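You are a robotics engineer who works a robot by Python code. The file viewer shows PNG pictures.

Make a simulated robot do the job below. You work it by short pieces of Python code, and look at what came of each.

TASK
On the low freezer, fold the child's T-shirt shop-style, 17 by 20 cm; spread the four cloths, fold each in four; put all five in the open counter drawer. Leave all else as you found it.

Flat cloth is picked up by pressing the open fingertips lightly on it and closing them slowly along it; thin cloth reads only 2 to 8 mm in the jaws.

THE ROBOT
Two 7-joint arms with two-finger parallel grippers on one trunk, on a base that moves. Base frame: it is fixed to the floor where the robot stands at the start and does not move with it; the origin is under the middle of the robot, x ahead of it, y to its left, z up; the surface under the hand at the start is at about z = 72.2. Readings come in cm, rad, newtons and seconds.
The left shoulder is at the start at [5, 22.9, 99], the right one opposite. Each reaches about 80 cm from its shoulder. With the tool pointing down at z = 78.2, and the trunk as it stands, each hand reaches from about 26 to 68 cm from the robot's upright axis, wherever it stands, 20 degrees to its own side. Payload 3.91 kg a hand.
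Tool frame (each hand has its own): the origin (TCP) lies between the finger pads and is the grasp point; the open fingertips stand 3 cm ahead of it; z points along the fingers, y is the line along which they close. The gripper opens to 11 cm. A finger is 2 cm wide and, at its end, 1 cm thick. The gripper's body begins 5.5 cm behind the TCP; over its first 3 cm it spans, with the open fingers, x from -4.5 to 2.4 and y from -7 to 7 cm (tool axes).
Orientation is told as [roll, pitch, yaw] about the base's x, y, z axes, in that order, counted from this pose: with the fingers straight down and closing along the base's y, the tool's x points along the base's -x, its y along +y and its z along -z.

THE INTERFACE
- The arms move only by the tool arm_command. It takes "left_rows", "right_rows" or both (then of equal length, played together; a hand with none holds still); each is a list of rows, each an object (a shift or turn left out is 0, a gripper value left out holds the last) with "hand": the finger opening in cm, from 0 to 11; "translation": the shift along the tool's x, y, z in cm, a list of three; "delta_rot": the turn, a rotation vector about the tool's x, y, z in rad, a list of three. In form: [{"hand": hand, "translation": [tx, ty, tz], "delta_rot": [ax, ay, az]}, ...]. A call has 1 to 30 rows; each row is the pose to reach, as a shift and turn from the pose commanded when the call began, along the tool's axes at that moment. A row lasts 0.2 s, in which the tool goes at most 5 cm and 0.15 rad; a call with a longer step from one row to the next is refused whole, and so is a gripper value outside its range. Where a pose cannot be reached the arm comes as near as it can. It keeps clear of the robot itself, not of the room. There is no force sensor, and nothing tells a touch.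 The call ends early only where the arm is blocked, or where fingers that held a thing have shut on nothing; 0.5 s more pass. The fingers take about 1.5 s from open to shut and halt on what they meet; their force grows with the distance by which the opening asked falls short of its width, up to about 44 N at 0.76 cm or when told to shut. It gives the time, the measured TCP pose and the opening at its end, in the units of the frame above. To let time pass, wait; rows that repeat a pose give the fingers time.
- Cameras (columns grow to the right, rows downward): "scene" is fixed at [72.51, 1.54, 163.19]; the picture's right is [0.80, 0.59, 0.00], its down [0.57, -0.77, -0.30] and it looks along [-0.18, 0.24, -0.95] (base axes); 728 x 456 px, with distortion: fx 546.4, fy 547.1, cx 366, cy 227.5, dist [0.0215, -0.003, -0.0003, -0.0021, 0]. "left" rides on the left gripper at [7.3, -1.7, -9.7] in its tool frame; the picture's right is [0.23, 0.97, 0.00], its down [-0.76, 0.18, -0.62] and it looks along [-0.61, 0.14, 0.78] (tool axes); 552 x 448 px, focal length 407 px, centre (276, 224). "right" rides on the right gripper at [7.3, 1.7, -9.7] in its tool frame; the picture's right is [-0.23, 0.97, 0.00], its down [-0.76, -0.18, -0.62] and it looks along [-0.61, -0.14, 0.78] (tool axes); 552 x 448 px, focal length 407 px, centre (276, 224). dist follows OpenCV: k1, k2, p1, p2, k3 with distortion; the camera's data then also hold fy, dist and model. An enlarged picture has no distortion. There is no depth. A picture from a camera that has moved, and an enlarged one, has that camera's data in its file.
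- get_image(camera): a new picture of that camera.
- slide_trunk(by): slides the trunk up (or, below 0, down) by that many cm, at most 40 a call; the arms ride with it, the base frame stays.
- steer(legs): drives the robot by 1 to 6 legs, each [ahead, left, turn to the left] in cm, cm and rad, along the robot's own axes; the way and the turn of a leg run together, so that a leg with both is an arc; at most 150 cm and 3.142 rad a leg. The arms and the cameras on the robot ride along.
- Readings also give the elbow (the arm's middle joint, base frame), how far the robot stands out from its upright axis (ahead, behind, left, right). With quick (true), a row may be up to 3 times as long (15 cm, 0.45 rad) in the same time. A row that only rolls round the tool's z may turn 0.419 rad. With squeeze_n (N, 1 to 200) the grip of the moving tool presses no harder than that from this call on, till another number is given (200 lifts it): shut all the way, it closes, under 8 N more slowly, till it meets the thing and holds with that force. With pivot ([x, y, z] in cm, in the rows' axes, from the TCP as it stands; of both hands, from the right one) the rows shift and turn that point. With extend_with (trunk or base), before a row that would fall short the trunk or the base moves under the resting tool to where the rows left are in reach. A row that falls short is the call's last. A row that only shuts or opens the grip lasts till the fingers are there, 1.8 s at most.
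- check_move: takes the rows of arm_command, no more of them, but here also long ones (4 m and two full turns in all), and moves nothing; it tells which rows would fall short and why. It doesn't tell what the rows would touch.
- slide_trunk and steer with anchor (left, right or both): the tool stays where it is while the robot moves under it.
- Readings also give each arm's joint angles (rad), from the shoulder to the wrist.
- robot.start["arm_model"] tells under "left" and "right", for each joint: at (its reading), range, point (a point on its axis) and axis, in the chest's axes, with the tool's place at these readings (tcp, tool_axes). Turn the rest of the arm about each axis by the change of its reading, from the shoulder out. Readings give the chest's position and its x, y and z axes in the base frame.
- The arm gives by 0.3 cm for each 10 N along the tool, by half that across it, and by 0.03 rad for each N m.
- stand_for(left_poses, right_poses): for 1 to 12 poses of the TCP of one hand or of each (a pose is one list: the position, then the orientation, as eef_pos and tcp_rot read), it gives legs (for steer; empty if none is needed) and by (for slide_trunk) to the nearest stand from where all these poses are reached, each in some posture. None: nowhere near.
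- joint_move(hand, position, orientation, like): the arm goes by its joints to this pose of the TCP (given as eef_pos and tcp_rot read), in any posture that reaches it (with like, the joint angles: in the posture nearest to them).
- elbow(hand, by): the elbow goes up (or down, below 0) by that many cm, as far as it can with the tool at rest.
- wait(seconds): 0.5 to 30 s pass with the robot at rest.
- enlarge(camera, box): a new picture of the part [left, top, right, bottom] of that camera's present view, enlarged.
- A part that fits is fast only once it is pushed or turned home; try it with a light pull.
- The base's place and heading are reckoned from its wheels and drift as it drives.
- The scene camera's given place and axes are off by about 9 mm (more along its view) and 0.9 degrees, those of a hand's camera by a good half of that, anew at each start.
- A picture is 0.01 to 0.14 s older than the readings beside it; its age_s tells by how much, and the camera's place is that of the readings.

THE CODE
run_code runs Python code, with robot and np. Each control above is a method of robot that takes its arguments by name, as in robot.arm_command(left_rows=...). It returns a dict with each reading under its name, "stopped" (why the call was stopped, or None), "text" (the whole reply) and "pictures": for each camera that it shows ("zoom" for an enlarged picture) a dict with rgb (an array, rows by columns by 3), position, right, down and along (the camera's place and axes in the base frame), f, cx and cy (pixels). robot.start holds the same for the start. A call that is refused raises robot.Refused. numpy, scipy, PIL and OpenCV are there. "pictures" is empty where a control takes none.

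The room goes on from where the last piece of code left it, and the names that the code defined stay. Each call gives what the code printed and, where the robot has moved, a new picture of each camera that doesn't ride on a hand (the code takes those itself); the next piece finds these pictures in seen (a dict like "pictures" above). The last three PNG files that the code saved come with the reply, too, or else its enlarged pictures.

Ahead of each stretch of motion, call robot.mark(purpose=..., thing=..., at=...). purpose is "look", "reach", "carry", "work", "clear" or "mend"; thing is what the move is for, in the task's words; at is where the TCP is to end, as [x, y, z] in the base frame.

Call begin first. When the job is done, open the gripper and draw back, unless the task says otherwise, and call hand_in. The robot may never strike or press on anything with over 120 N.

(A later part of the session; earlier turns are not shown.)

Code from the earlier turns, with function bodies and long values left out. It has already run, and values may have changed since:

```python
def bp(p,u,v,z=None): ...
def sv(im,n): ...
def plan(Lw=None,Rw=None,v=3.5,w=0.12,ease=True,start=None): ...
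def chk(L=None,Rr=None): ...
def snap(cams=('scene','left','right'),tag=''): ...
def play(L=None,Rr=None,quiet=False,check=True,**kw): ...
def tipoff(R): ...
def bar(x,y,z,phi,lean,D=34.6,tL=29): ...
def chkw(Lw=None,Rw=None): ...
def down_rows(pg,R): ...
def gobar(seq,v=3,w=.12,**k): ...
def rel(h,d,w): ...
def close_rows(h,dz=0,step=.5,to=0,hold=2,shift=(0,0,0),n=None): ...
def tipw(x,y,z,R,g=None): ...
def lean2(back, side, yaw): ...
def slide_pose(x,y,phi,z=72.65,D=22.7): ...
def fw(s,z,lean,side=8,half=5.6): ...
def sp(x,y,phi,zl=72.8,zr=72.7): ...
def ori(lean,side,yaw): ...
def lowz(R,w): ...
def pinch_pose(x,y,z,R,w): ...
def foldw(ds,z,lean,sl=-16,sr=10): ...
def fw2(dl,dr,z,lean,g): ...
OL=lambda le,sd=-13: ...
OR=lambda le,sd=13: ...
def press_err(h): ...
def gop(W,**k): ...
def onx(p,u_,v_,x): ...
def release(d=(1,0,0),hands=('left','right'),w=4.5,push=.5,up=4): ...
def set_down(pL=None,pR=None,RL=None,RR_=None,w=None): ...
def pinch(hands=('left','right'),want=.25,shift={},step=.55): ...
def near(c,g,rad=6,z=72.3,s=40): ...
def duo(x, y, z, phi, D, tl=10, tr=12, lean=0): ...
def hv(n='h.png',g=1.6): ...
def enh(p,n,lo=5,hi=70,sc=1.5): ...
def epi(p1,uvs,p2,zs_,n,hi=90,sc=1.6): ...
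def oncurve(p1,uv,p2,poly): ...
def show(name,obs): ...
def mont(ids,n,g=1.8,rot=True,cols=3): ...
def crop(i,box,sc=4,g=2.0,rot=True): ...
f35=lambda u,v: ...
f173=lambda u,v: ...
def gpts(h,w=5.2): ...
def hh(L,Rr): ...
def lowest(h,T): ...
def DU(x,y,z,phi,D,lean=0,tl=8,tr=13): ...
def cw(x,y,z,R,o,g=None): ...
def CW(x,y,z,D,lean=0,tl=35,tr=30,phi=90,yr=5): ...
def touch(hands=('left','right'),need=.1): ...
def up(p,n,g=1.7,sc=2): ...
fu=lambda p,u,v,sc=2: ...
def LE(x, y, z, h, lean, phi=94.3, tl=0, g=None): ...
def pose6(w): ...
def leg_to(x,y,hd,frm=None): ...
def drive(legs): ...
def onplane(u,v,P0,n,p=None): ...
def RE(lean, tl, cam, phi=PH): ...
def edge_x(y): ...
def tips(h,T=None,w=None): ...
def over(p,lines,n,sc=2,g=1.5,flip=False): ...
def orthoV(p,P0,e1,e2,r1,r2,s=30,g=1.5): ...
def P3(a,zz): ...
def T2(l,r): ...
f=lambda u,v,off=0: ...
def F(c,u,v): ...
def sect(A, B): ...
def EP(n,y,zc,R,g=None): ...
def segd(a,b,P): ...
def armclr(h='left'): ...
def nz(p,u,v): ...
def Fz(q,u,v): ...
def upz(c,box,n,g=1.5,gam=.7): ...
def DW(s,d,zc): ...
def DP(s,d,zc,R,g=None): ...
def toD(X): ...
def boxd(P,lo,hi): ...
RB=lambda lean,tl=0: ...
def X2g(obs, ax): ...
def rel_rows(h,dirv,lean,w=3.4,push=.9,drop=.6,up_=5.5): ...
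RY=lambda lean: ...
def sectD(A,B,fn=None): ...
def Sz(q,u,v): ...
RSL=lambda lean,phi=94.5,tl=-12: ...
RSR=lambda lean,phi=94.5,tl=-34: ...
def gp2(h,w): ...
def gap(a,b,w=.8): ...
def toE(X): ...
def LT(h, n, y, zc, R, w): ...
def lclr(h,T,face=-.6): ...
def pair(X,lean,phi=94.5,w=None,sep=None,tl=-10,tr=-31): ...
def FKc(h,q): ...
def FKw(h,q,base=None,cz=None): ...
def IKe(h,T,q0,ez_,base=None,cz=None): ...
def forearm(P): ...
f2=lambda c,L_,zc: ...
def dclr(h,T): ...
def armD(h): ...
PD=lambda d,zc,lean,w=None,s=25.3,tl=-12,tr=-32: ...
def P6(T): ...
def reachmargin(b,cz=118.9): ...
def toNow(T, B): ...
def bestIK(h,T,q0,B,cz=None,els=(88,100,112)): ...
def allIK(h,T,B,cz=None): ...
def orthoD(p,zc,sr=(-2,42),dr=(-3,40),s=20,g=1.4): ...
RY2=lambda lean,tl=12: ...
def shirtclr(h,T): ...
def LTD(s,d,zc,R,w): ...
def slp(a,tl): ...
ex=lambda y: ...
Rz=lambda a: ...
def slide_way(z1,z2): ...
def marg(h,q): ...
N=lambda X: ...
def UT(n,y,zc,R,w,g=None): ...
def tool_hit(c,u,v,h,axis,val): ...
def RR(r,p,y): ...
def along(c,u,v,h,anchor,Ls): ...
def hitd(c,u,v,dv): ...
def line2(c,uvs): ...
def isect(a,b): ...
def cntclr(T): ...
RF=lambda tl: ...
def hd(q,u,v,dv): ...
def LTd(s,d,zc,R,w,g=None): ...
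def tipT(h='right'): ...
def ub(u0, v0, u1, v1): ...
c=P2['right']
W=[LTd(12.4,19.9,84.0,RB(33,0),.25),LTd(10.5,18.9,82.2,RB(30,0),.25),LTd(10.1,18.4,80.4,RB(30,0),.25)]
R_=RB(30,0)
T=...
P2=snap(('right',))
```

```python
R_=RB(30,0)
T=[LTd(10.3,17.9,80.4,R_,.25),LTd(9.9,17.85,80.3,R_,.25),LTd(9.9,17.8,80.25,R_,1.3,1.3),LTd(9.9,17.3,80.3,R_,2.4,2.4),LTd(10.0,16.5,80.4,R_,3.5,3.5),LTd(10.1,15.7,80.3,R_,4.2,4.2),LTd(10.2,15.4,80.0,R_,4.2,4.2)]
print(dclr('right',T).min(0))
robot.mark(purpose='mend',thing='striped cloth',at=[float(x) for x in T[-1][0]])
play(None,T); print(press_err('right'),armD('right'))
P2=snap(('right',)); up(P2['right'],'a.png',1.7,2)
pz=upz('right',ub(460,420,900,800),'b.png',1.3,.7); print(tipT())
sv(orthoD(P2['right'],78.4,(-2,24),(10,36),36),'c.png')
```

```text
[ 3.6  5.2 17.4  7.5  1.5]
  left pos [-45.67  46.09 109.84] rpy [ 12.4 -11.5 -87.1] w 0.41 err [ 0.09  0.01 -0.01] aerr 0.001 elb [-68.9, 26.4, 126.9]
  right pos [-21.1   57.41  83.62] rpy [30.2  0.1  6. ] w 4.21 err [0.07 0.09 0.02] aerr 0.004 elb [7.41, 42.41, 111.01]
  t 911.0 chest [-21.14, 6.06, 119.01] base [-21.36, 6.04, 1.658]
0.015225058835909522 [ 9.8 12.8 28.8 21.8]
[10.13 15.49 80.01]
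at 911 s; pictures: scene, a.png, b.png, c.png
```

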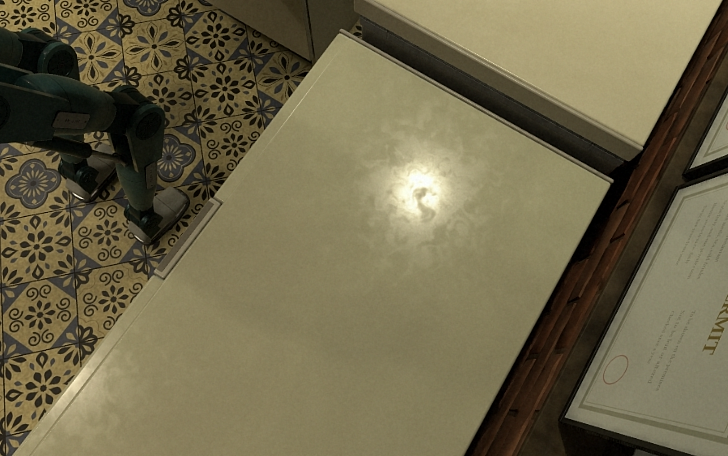

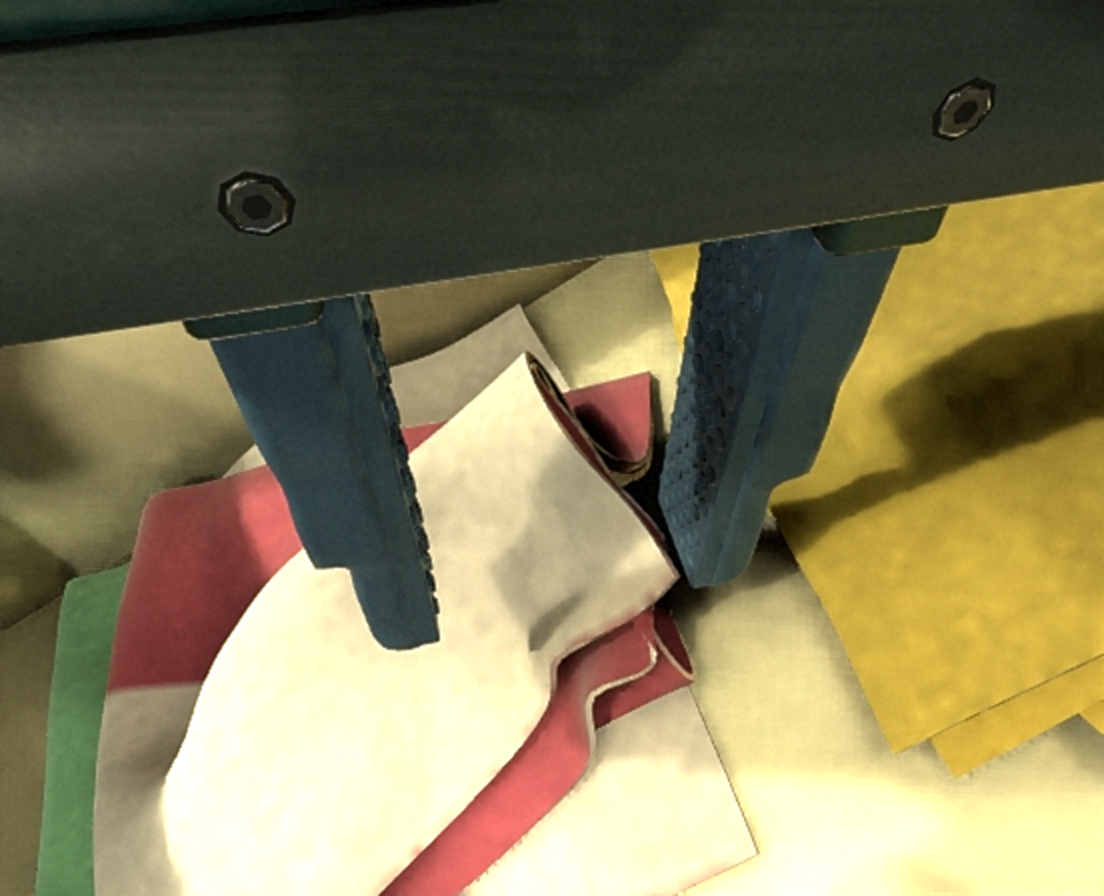

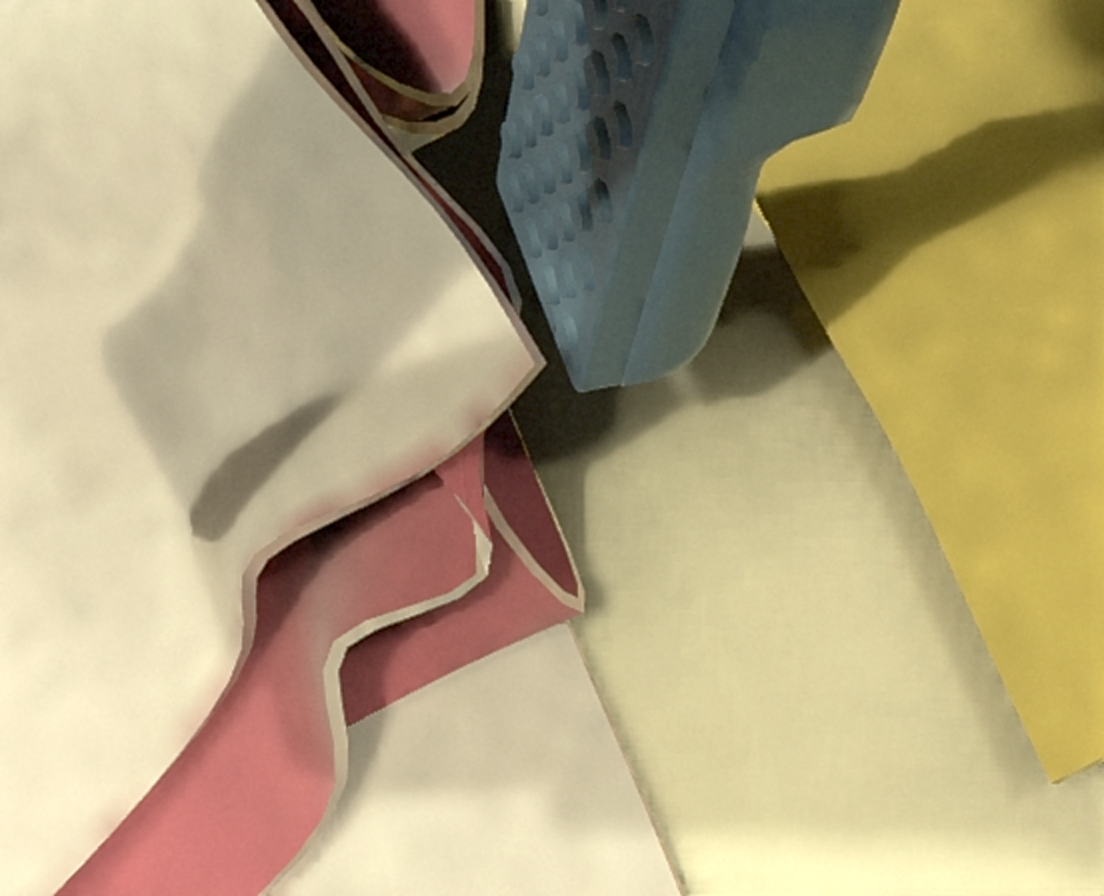

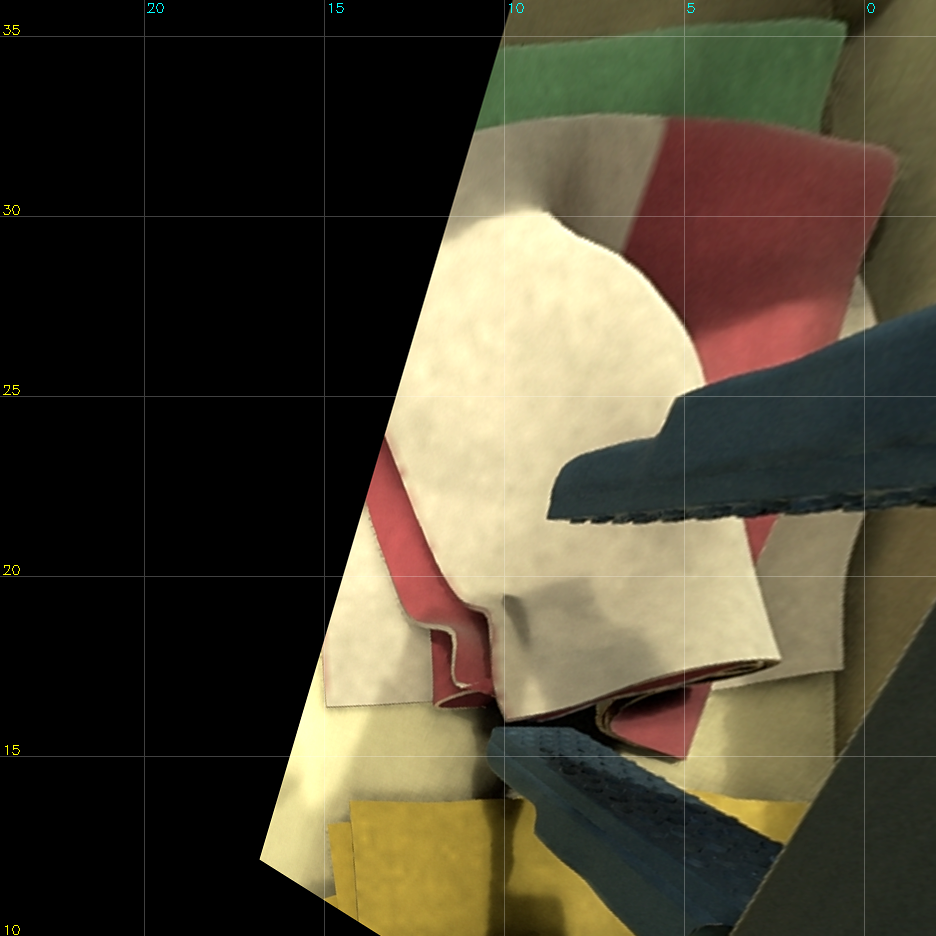

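```python
R_=RB(30,0)
T=[LTd(10.3,15.5,79.5,R_,4.2),LTd(10.4,15.65,79.0,R_,4.2),LTd(10.4,15.9,78.78,R_,4.2),LTd(10.4,16.3,78.75,R_,4.2),LTd(10.4,16.65,78.78,R_,4.2)]
print(dclr('right',T).min(0))
robot.mark(purpose='mend',thing='striped cloth',at=[float(x) for x in T[-1][0]])
play(None,T); print(press_err('right'),armD('right'))
P2=snap(('right',)); up(P2['right'],'a.png',1.7,2)
pz=upz('right',ub(560,440,860,720),'b.png',1.6,.6); print(tipT())
```

```text
[ 3.7  5.6 17.3  7.5  0.2]
  left pos [-45.67  46.09 109.84] rpy [ 12.3 -11.5 -87.1] w 0.41 err [ 0.09  0.01 -0.01] aerr 0.001 elb [-68.9, 26.4, 126.9]
  right pos [-21.47  58.58  82.36] rpy [30.1  0.1  5.9] w 4.21 err [ 0.03  0.03 -0.02] aerr 0.003 elb [6.48, 42.4, 110.29]
  t 912.3 chest [-21.14, 6.06, 119.01] base [-21.36, 6.04, 1.658]
-0.02477494116409673 [ 9.6 11.9 28.2 20.4]
[10.38 16.68 78.75]
at 912 s; pictures: scene, a.png, b.png
```

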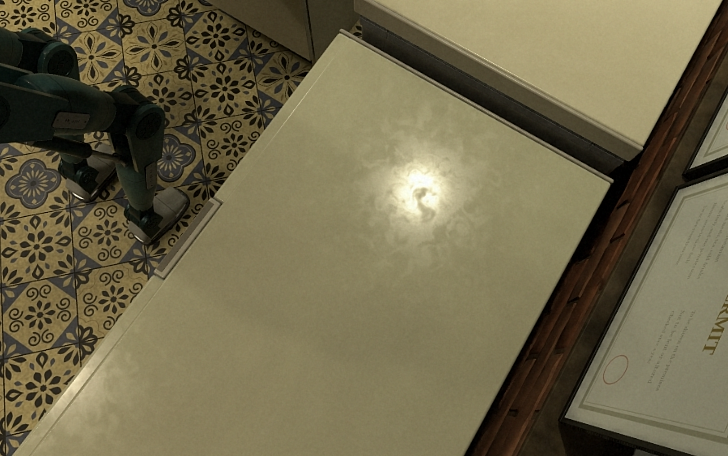

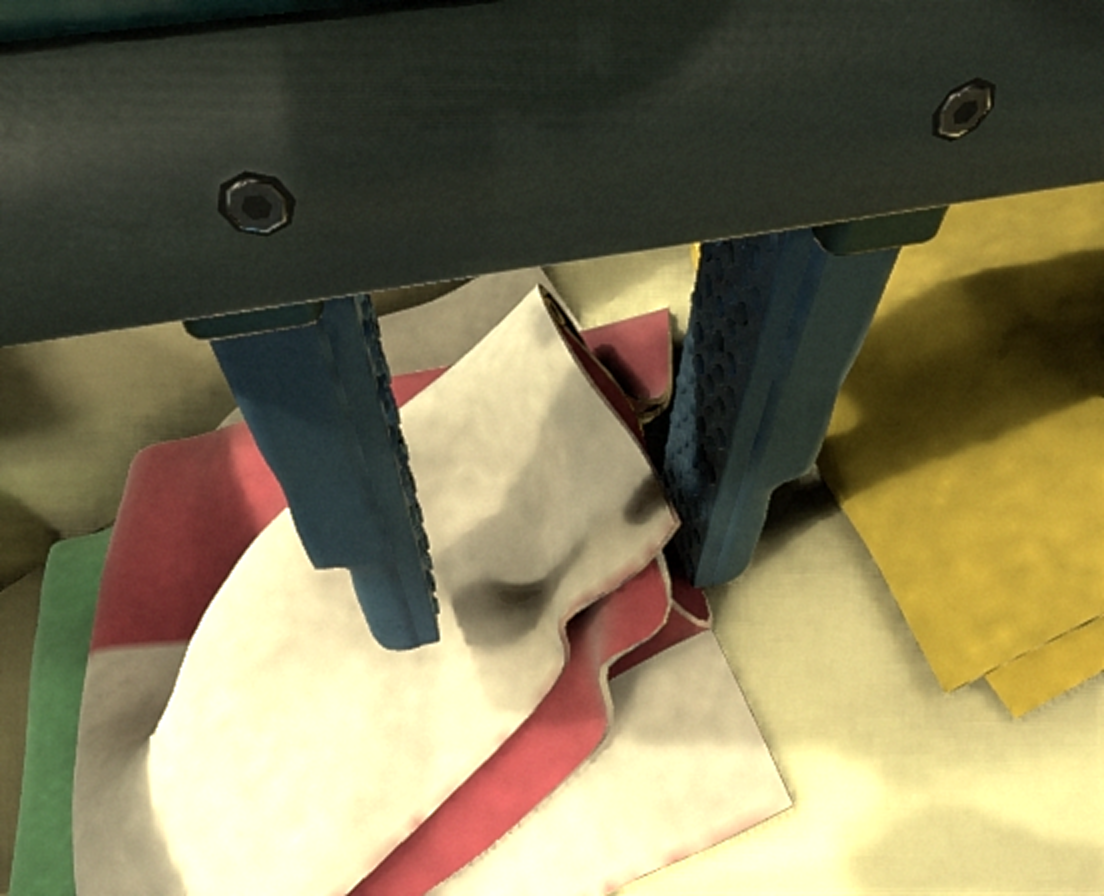

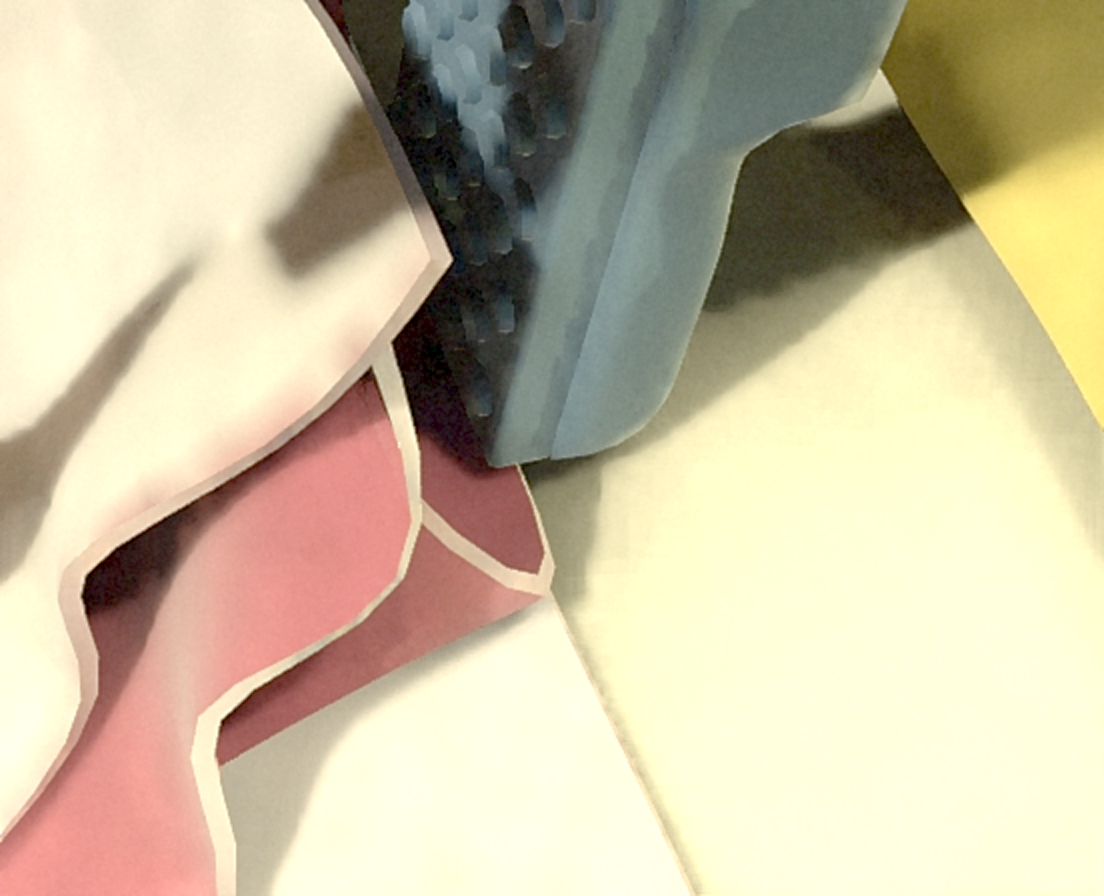

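```python
R_=RB(30,0)
T=[LTd(10.4,16.9,78.95,R_,4.2),LTd(10.35,17.25,79.12,R_,4.2),LTd(10.25,17.6,79.25,R_,4.2),LTd(10.1,17.95,79.35,R_,4.2),LTd(9.9,18.2,79.4,R_,4.2)]
robot.mark(purpose='mend',thing='striped cloth',at=[float(x) for x in T[-1][0]])
play(None,T); print(press_err('right'),armD('right'))
P2=snap(('right',)); up(P2['right'],'a.png',1.7,2)
pz=upz('right',ub(540,420,860,720),'b.png',1.6,.6); print(tipT())
```

```text
left pos [-45.67  46.09 109.85] rpy [ 12.3 -11.5 -87.1] w 0.41 err [0.09 0.01 0.  ] aerr 0.001 elb [-68.9, 26.4, 126.9]
  right pos [-21.19  60.2   83.04] rpy [30.1  0.2  5.9] w 4.21 err [-0.03  0.06  0.04] aerr 0.005 elb [6.5, 42.51, 110.79]
  t 913.6 chest [-21.14, 6.05, 119.01] base [-21.36, 6.04, 1.658]
0.03522505883590554 [11.2 12.4 28.8 18.9]
[ 9.94 18.26 79.43]
at 914 s; pictures: scene, a.png, b.png
```

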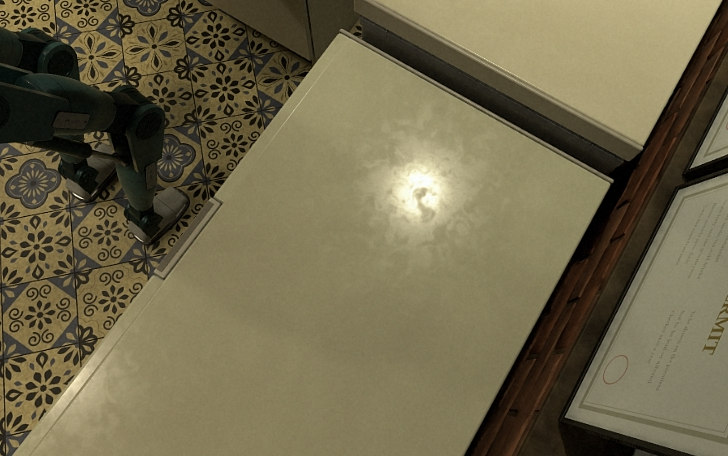

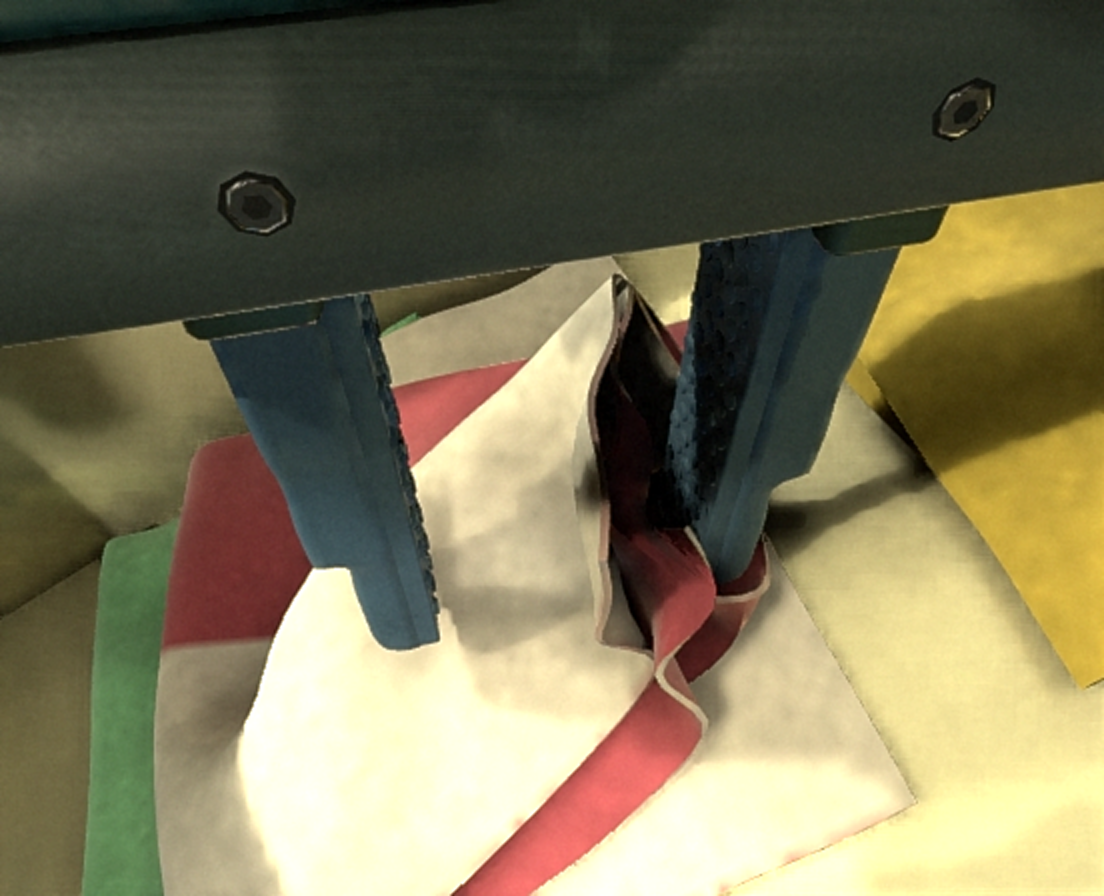

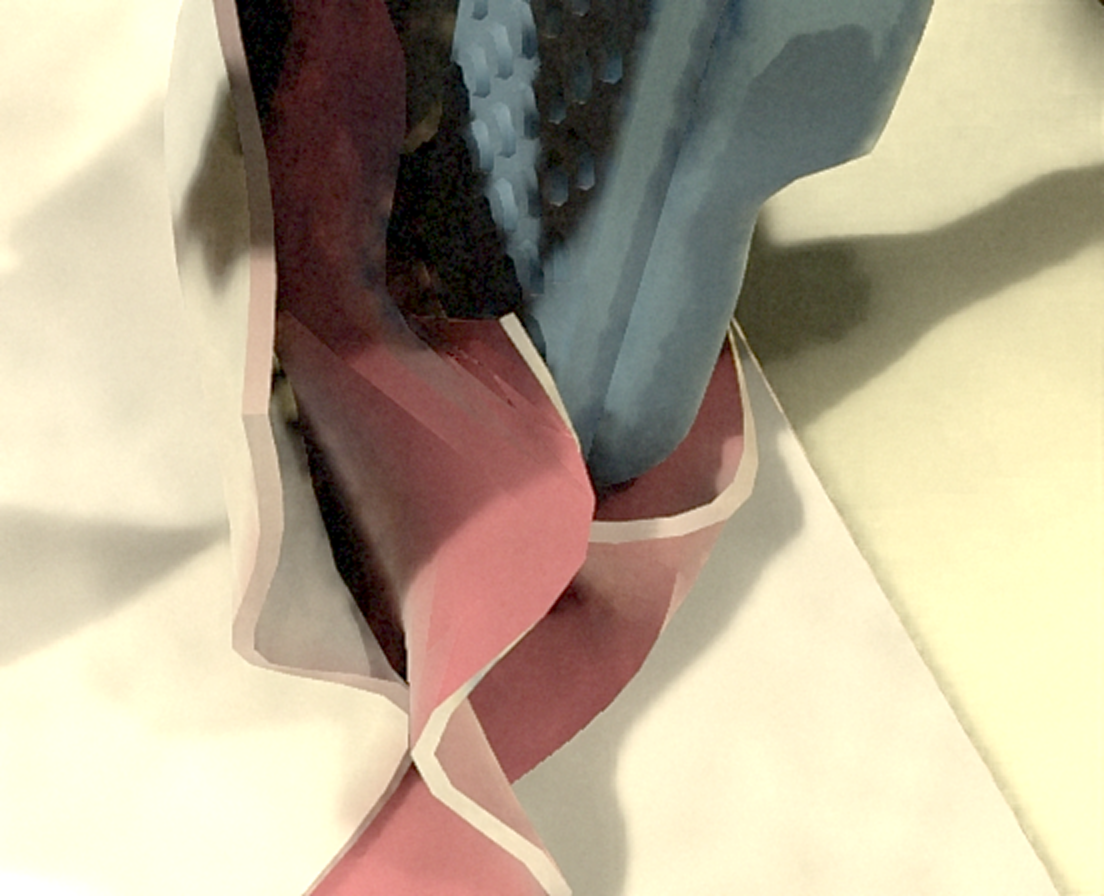

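```python
pz=upz('right',ub(600,420,760,560),'a.png',3.0,.45)
pz=upz('right',ub(580,260,760,440),'b.png',2.6,.45)
c=P2['right']
for nm,(u,v) in dict(loop=(718,600),loop2=(766,585),l2c=(688,527),l1c=(604,560),l2e=(712,590)).items():
    print(nm,[np.round(toD(bp(*F(c,u,v),zc))[:2],1).tolist() for zc in (78.5,79,79.5,80,80.5,81.5)])
```

```text
loop [[11.0, 17.9], [11.2, 17.8], [11.4, 17.7], [11.7, 17.6], [11.9, 17.5], [12.3, 17.3]]
loop2 [[11.1, 17.0], [11.3, 16.9], [11.6, 16.9], [11.8, 16.8], [12.0, 16.7], [12.4, 16.6]]
l2c [[9.4, 17.9], [9.7, 17.8], [9.9, 17.7], [10.2, 17.6], [10.5, 17.5], [11.1, 17.3]]
l1c [[9.2, 19.7], [9.5, 19.6], [9.8, 19.4], [10.1, 19.2], [10.4, 19.1], [10.9, 18.7]]
l2e [[10.8, 17.9], [11.0, 17.8], [11.2, 17.7], [11.5, 17.6], [11.7, 17.5], [12.2, 17.3]]
at 914 s; pictures: a.png, b.png
```

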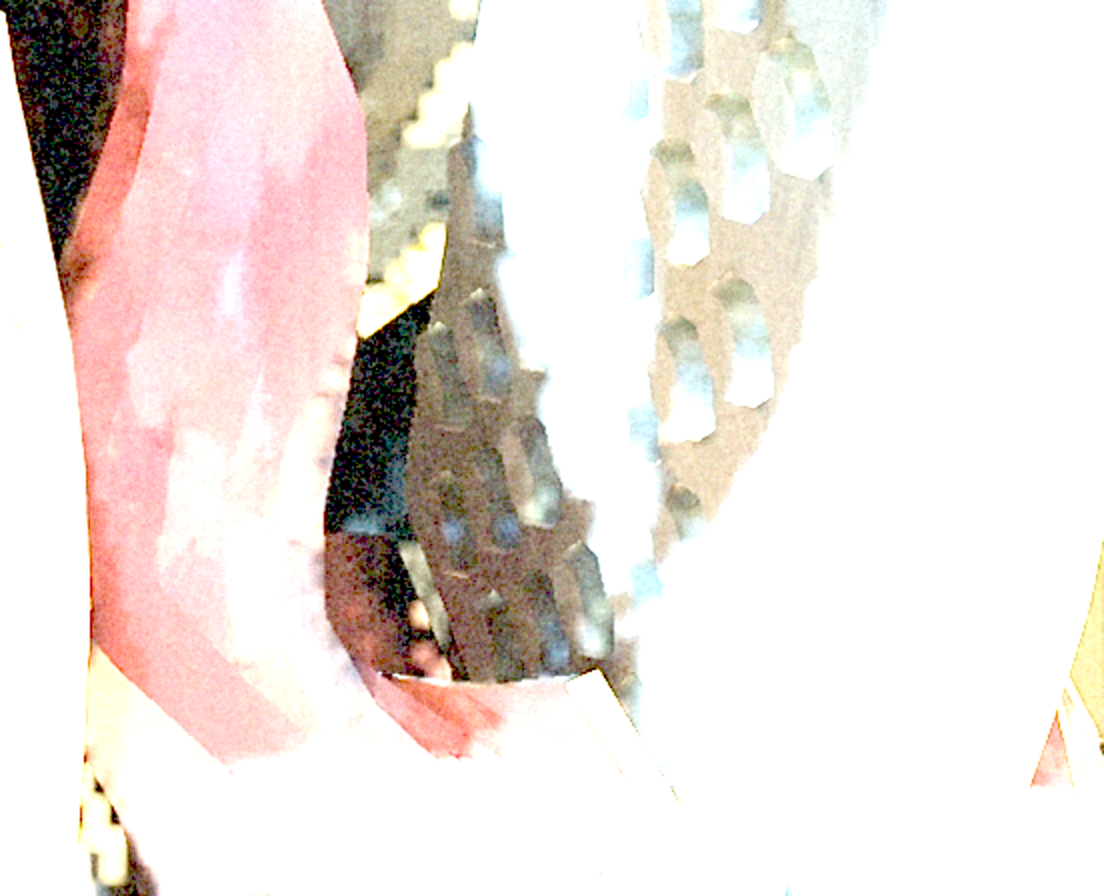

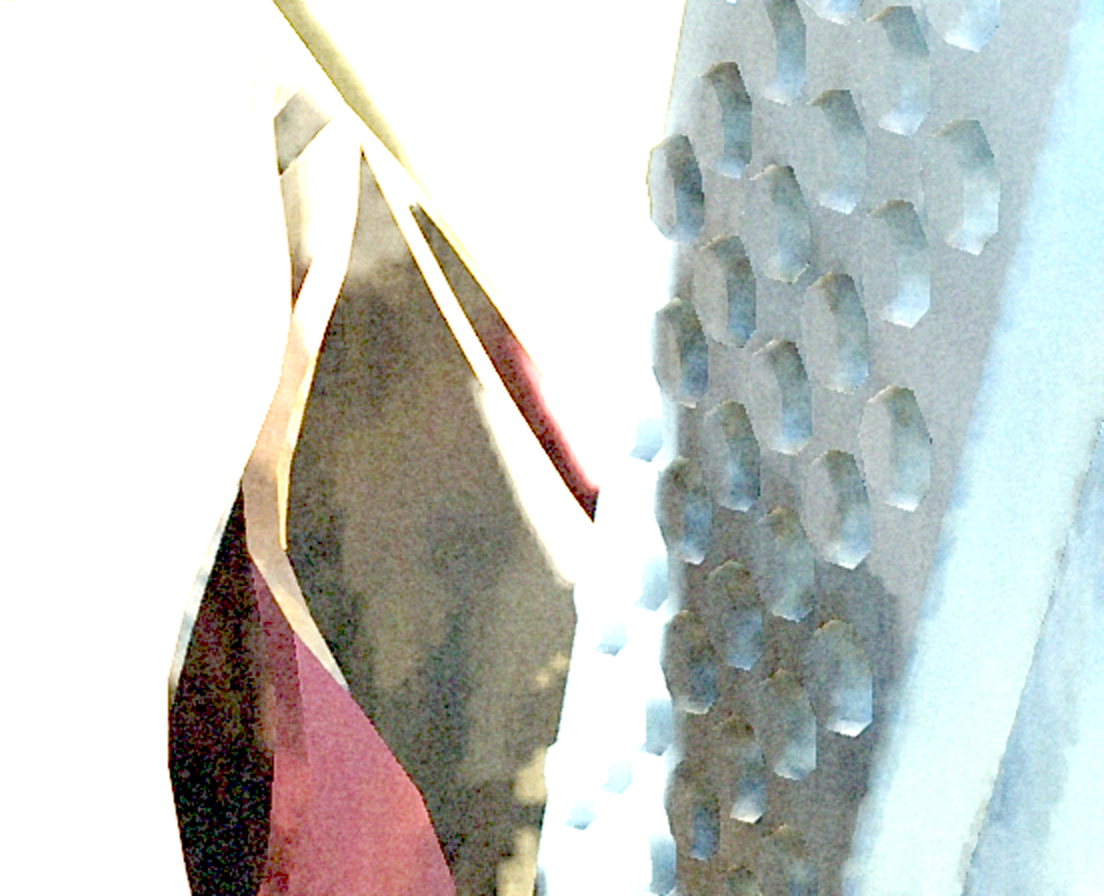

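```python
R_=RB(30,0)
T=[LTd(9.85,18.05,79.2,R_,4.2),LTd(9.75,18.1,78.98,R_,4.2),LTd(9.7,18.4,78.98,R_,4.2),LTd(9.65,18.7,79.0,R_,4.2)]
robot.mark(purpose='mend',thing='striped cloth',at=[float(x) for x in T[-1][0]])
play(None,T); print(press_err('right'),armD('right'))
P2=snap(('right',)); up(P2['right'],'a.png',1.7,2)
pz=upz('right',ub(540,420,860,720),'b.png',1.6,.6); print(tipT())
pz=upz('right',ub(600,440,760,580),'c.png',2.4,.5)
```

```text
left pos [-45.67  46.08 109.85] rpy [ 12.4 -11.5 -87.1] w 0.41 err [0.09 0.   0.  ] aerr 0.001 elb [-68.9, 26.4, 126.9]
  right pos [-21.01  60.65  82.61] rpy [30.1  0.2  6. ] w 4.21 err [-0.05 -0.01  0.01] aerr 0.004 elb [6.39, 42.5, 110.61]
  t 914.7 chest [-21.15, 6.05, 119.01] base [-21.36, 6.04, 1.658]
0.005225058835904406 [11.2 11.9 28.9 18.4]
[ 9.71 18.69 79.  ]
at 915 s; pictures: scene, a.png, b.png, c.png
```

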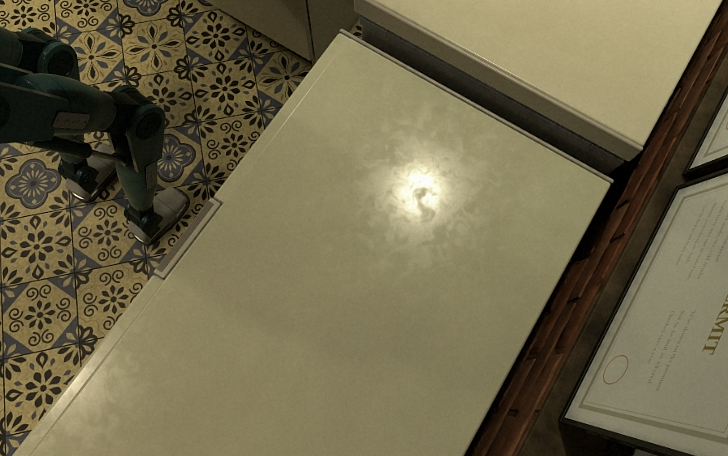

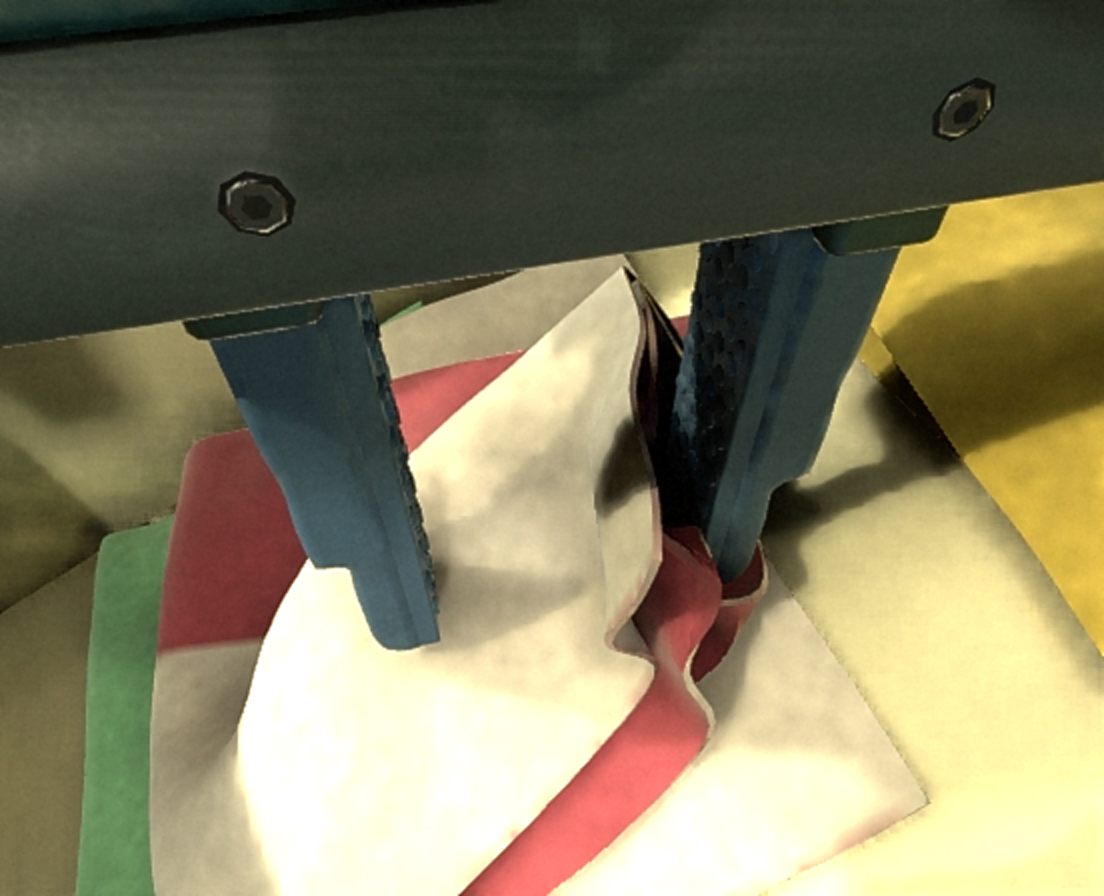

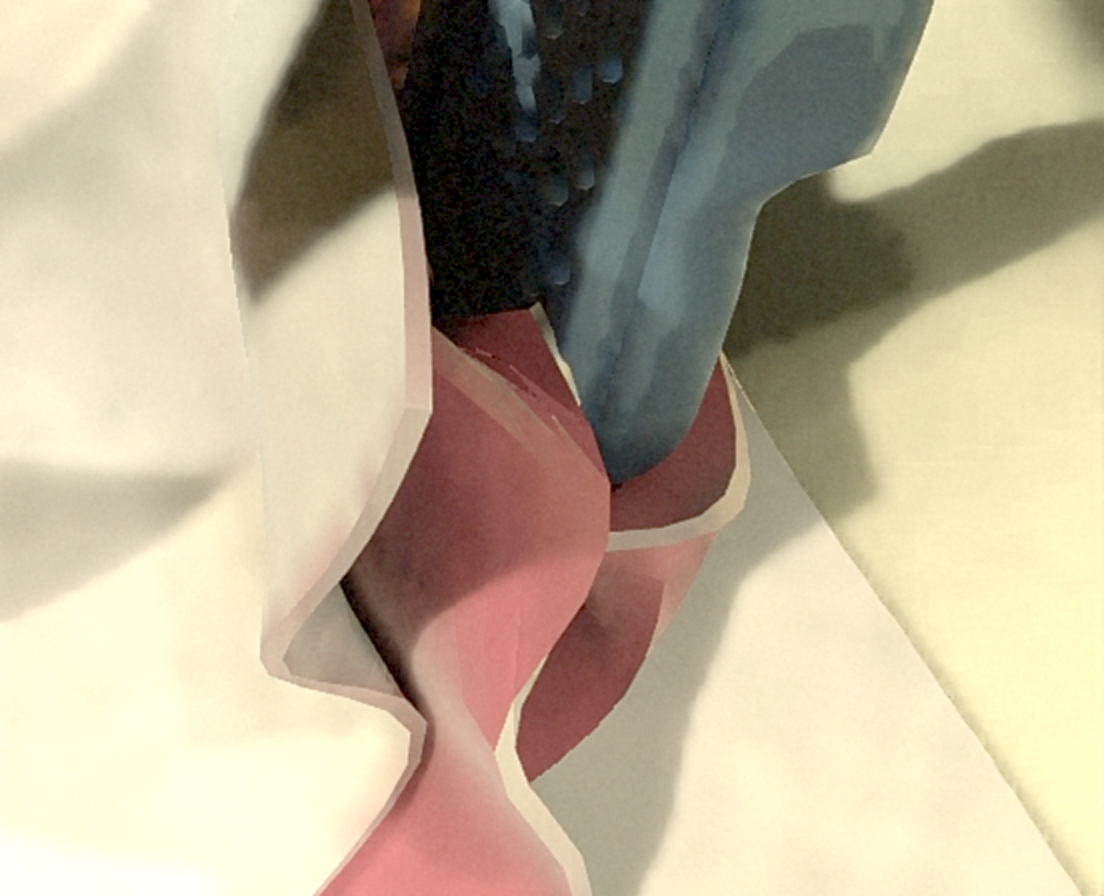

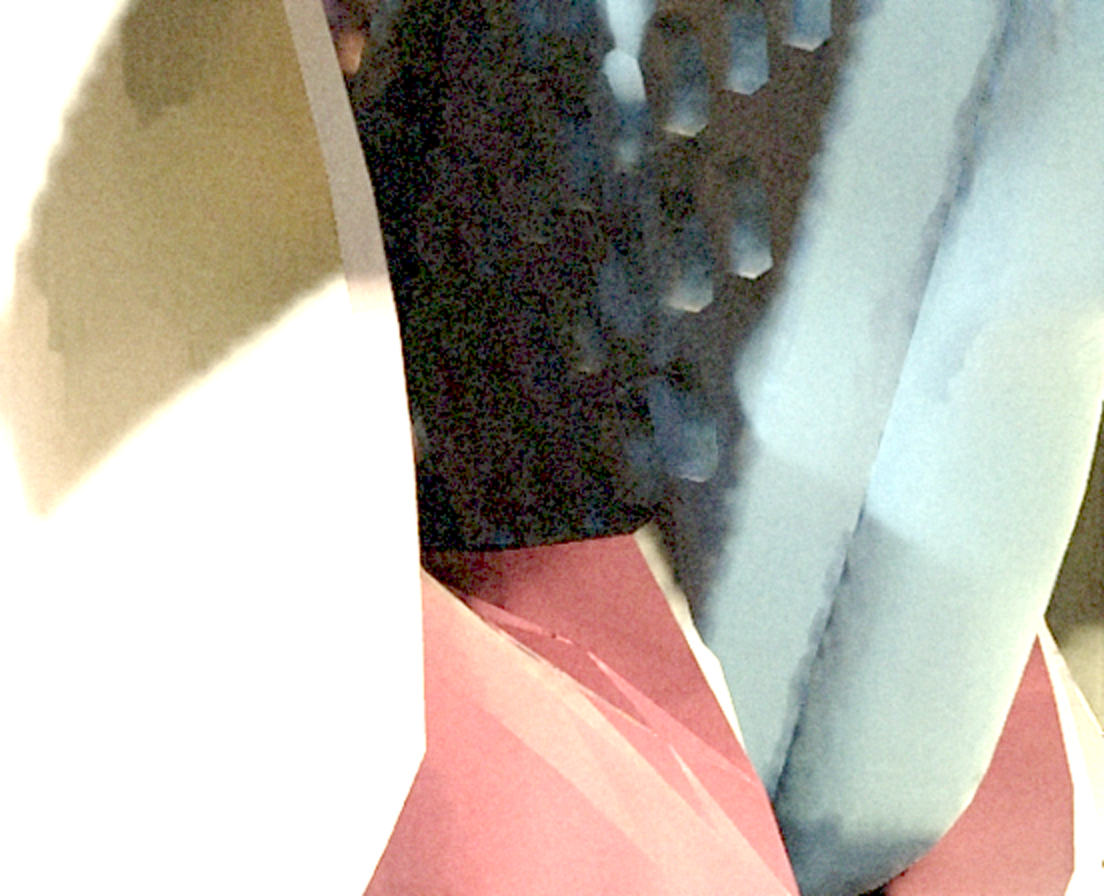

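```python
R_=RB(30,0)
T=[LTd(9.65,18.7,79.05,R_,w,w) for w in (3.4,2.6,1.8,1.0,.5)]+[LTd(9.65,18.7,79.05,R_,.4,0)]*3
robot.mark(purpose='mend',thing='striped cloth',at=[float(x) for x in T[-1][0]])
play(None,T); print(press_err('right'),armD('right'))
P2=snap(('right',)); up(P2['right'],'a.png',1.7,2)
pz=upz('right',ub(440,440,760,760),'b.png',1.4,.65); print(tipT())
```

```text
left pos [-45.67  46.07 109.85] rpy [ 12.4 -11.5 -87.1] w 0.41 err [ 0.09 -0.01  0.  ] aerr 0.001 elb [-68.9, 26.4, 126.9]
  right pos [-20.78  59.09  81.88] rpy [30.6  0.2  6. ] w 0.36 err [0.01 0.06 0.18] aerr 0.011 elb [6.92, 42.19, 110.01]
  t 916.9 chest [-21.14, 6.03, 119.02] base [-21.36, 6.04, 1.658]
0.1752250588359061 [ 9.4 11.2 28.8 20. ]
[ 9.64 18.81 79.25]
at 917 s; pictures: scene, a.png, b.png
```

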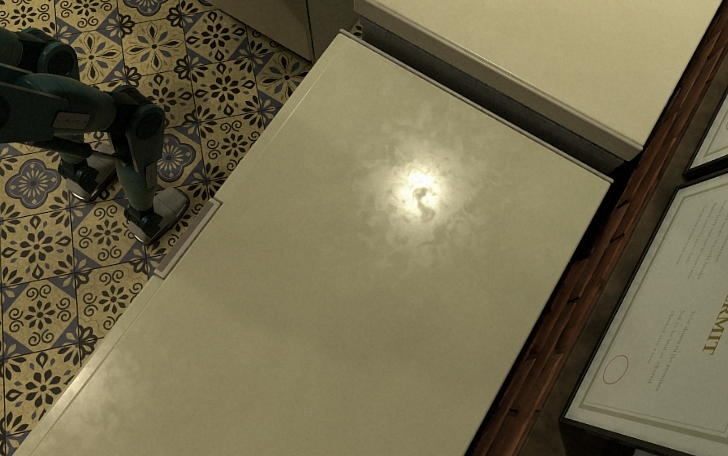

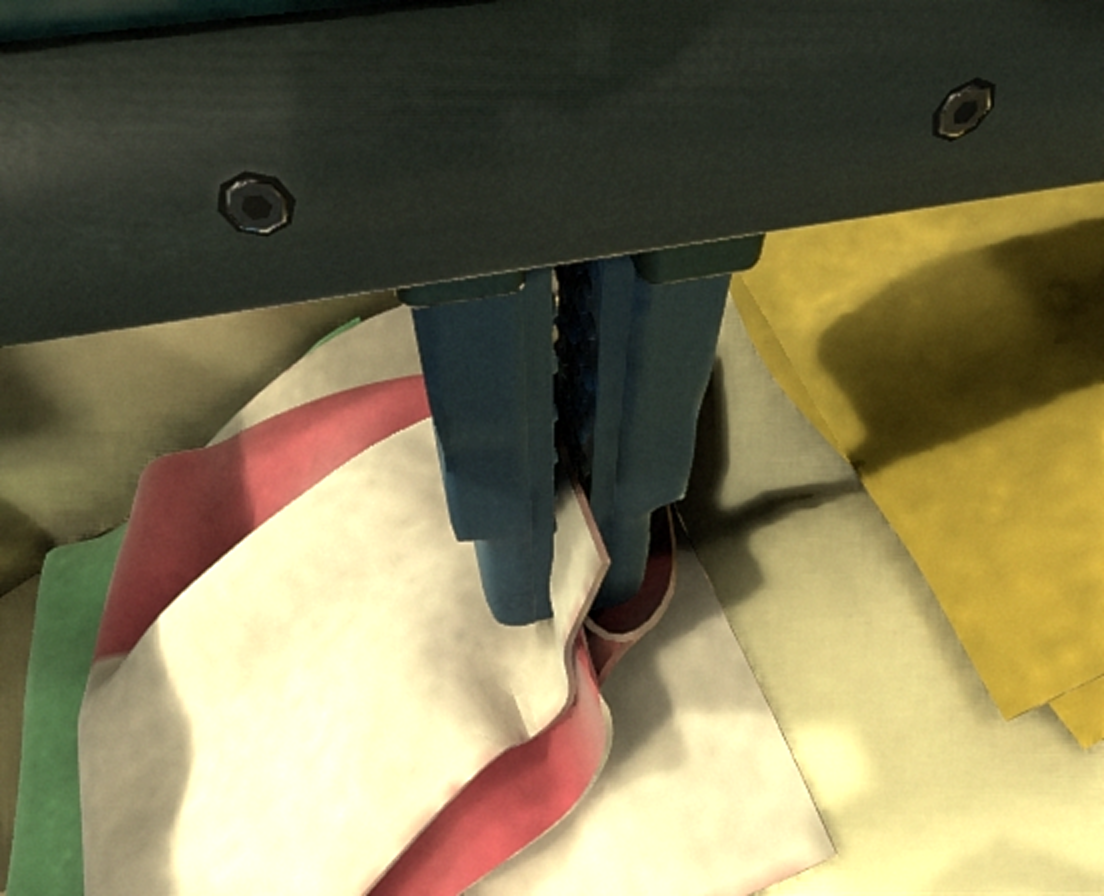

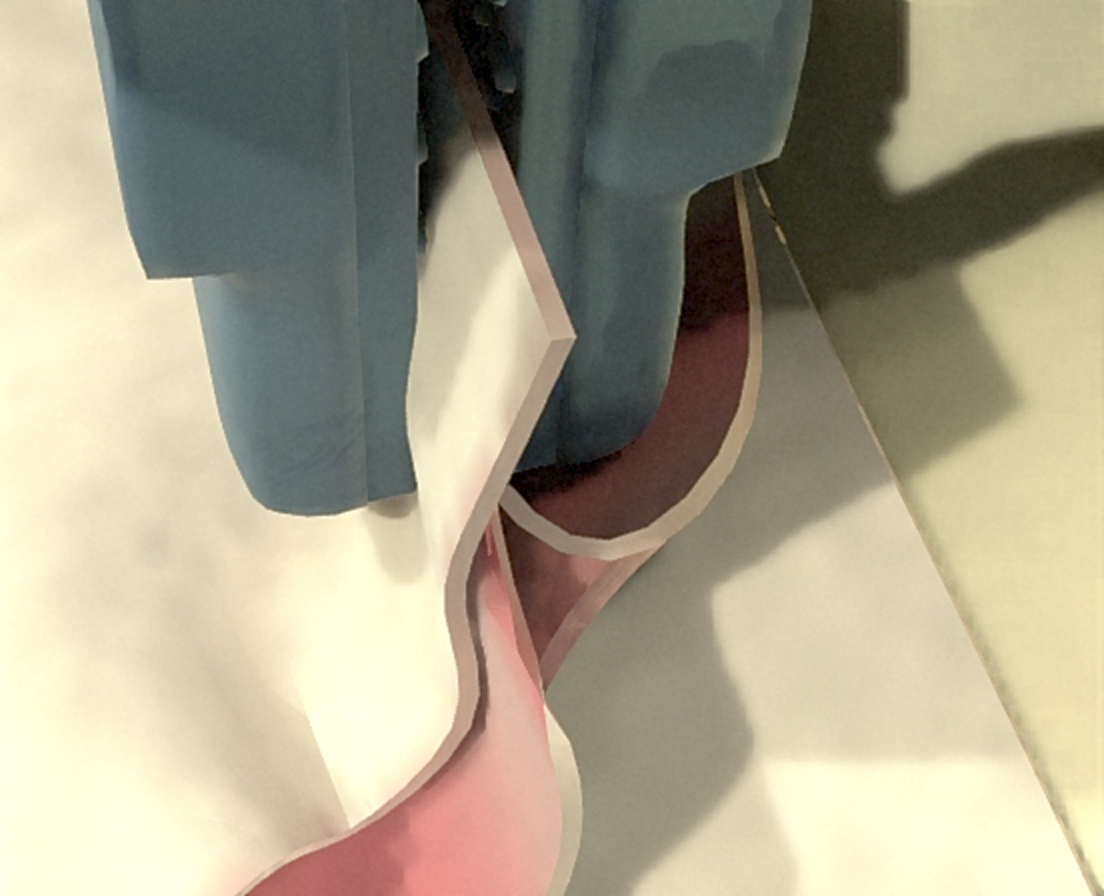

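```python
W=[DP(9.9,19.1,81.2,RB(30,0)),DP(10.9,19.8,83.6,RB(30,0))]
L,T=plan(None,W,1.4,.08)
robot.mark(purpose='mend',thing='striped cloth',at=[float(x) for x in T[-1][0]])
play(None,T); print(armD('right'))
P2=snap(('right',)); up(P2['right'],'a.png',1.7,2)
pz=upz('right',ub(480,420,880,800),'b.png',1.4,.65); print(tipT())
for tl in (15,20,25):
    W=[DP(12.2,20,84.6,RF(tl))]; L,T=plan(None,W,1.4,.12); print(tl,len(T),dclr('right',T).min(0),chk(None,T))
```

```text
left pos [-45.67  46.09 109.86] rpy [ 12.4 -11.5 -87.1] w 0.41 err [0.09 0.01 0.01] aerr 0.001 elb [-68.91, 26.31, 126.79]
  right pos [-22.14  59.87  86.18] rpy [30.2  0.1  6. ] w 0.34 err [-0.01  0.05  0.03] aerr 0.004 elb [6.31, 43.01, 112.58]
  t 918.4 chest [-21.14, 6.05, 118.95] base [-21.36, 6.04, 1.658]
[13.3 15.3 29.1 20. ]
[10.91 19.71 83.54]
15 15 [ 6.1  3.  16.6  3.5  4.9] every row is in reach
20 15 [ 6.   3.1 16.4  4.   4.9] every row is in reach
25 15 [ 4.7  3.1 16.2  4.5  4.9] every row is in reach
at 919 s; pictures: scene, a.png, b.png
```

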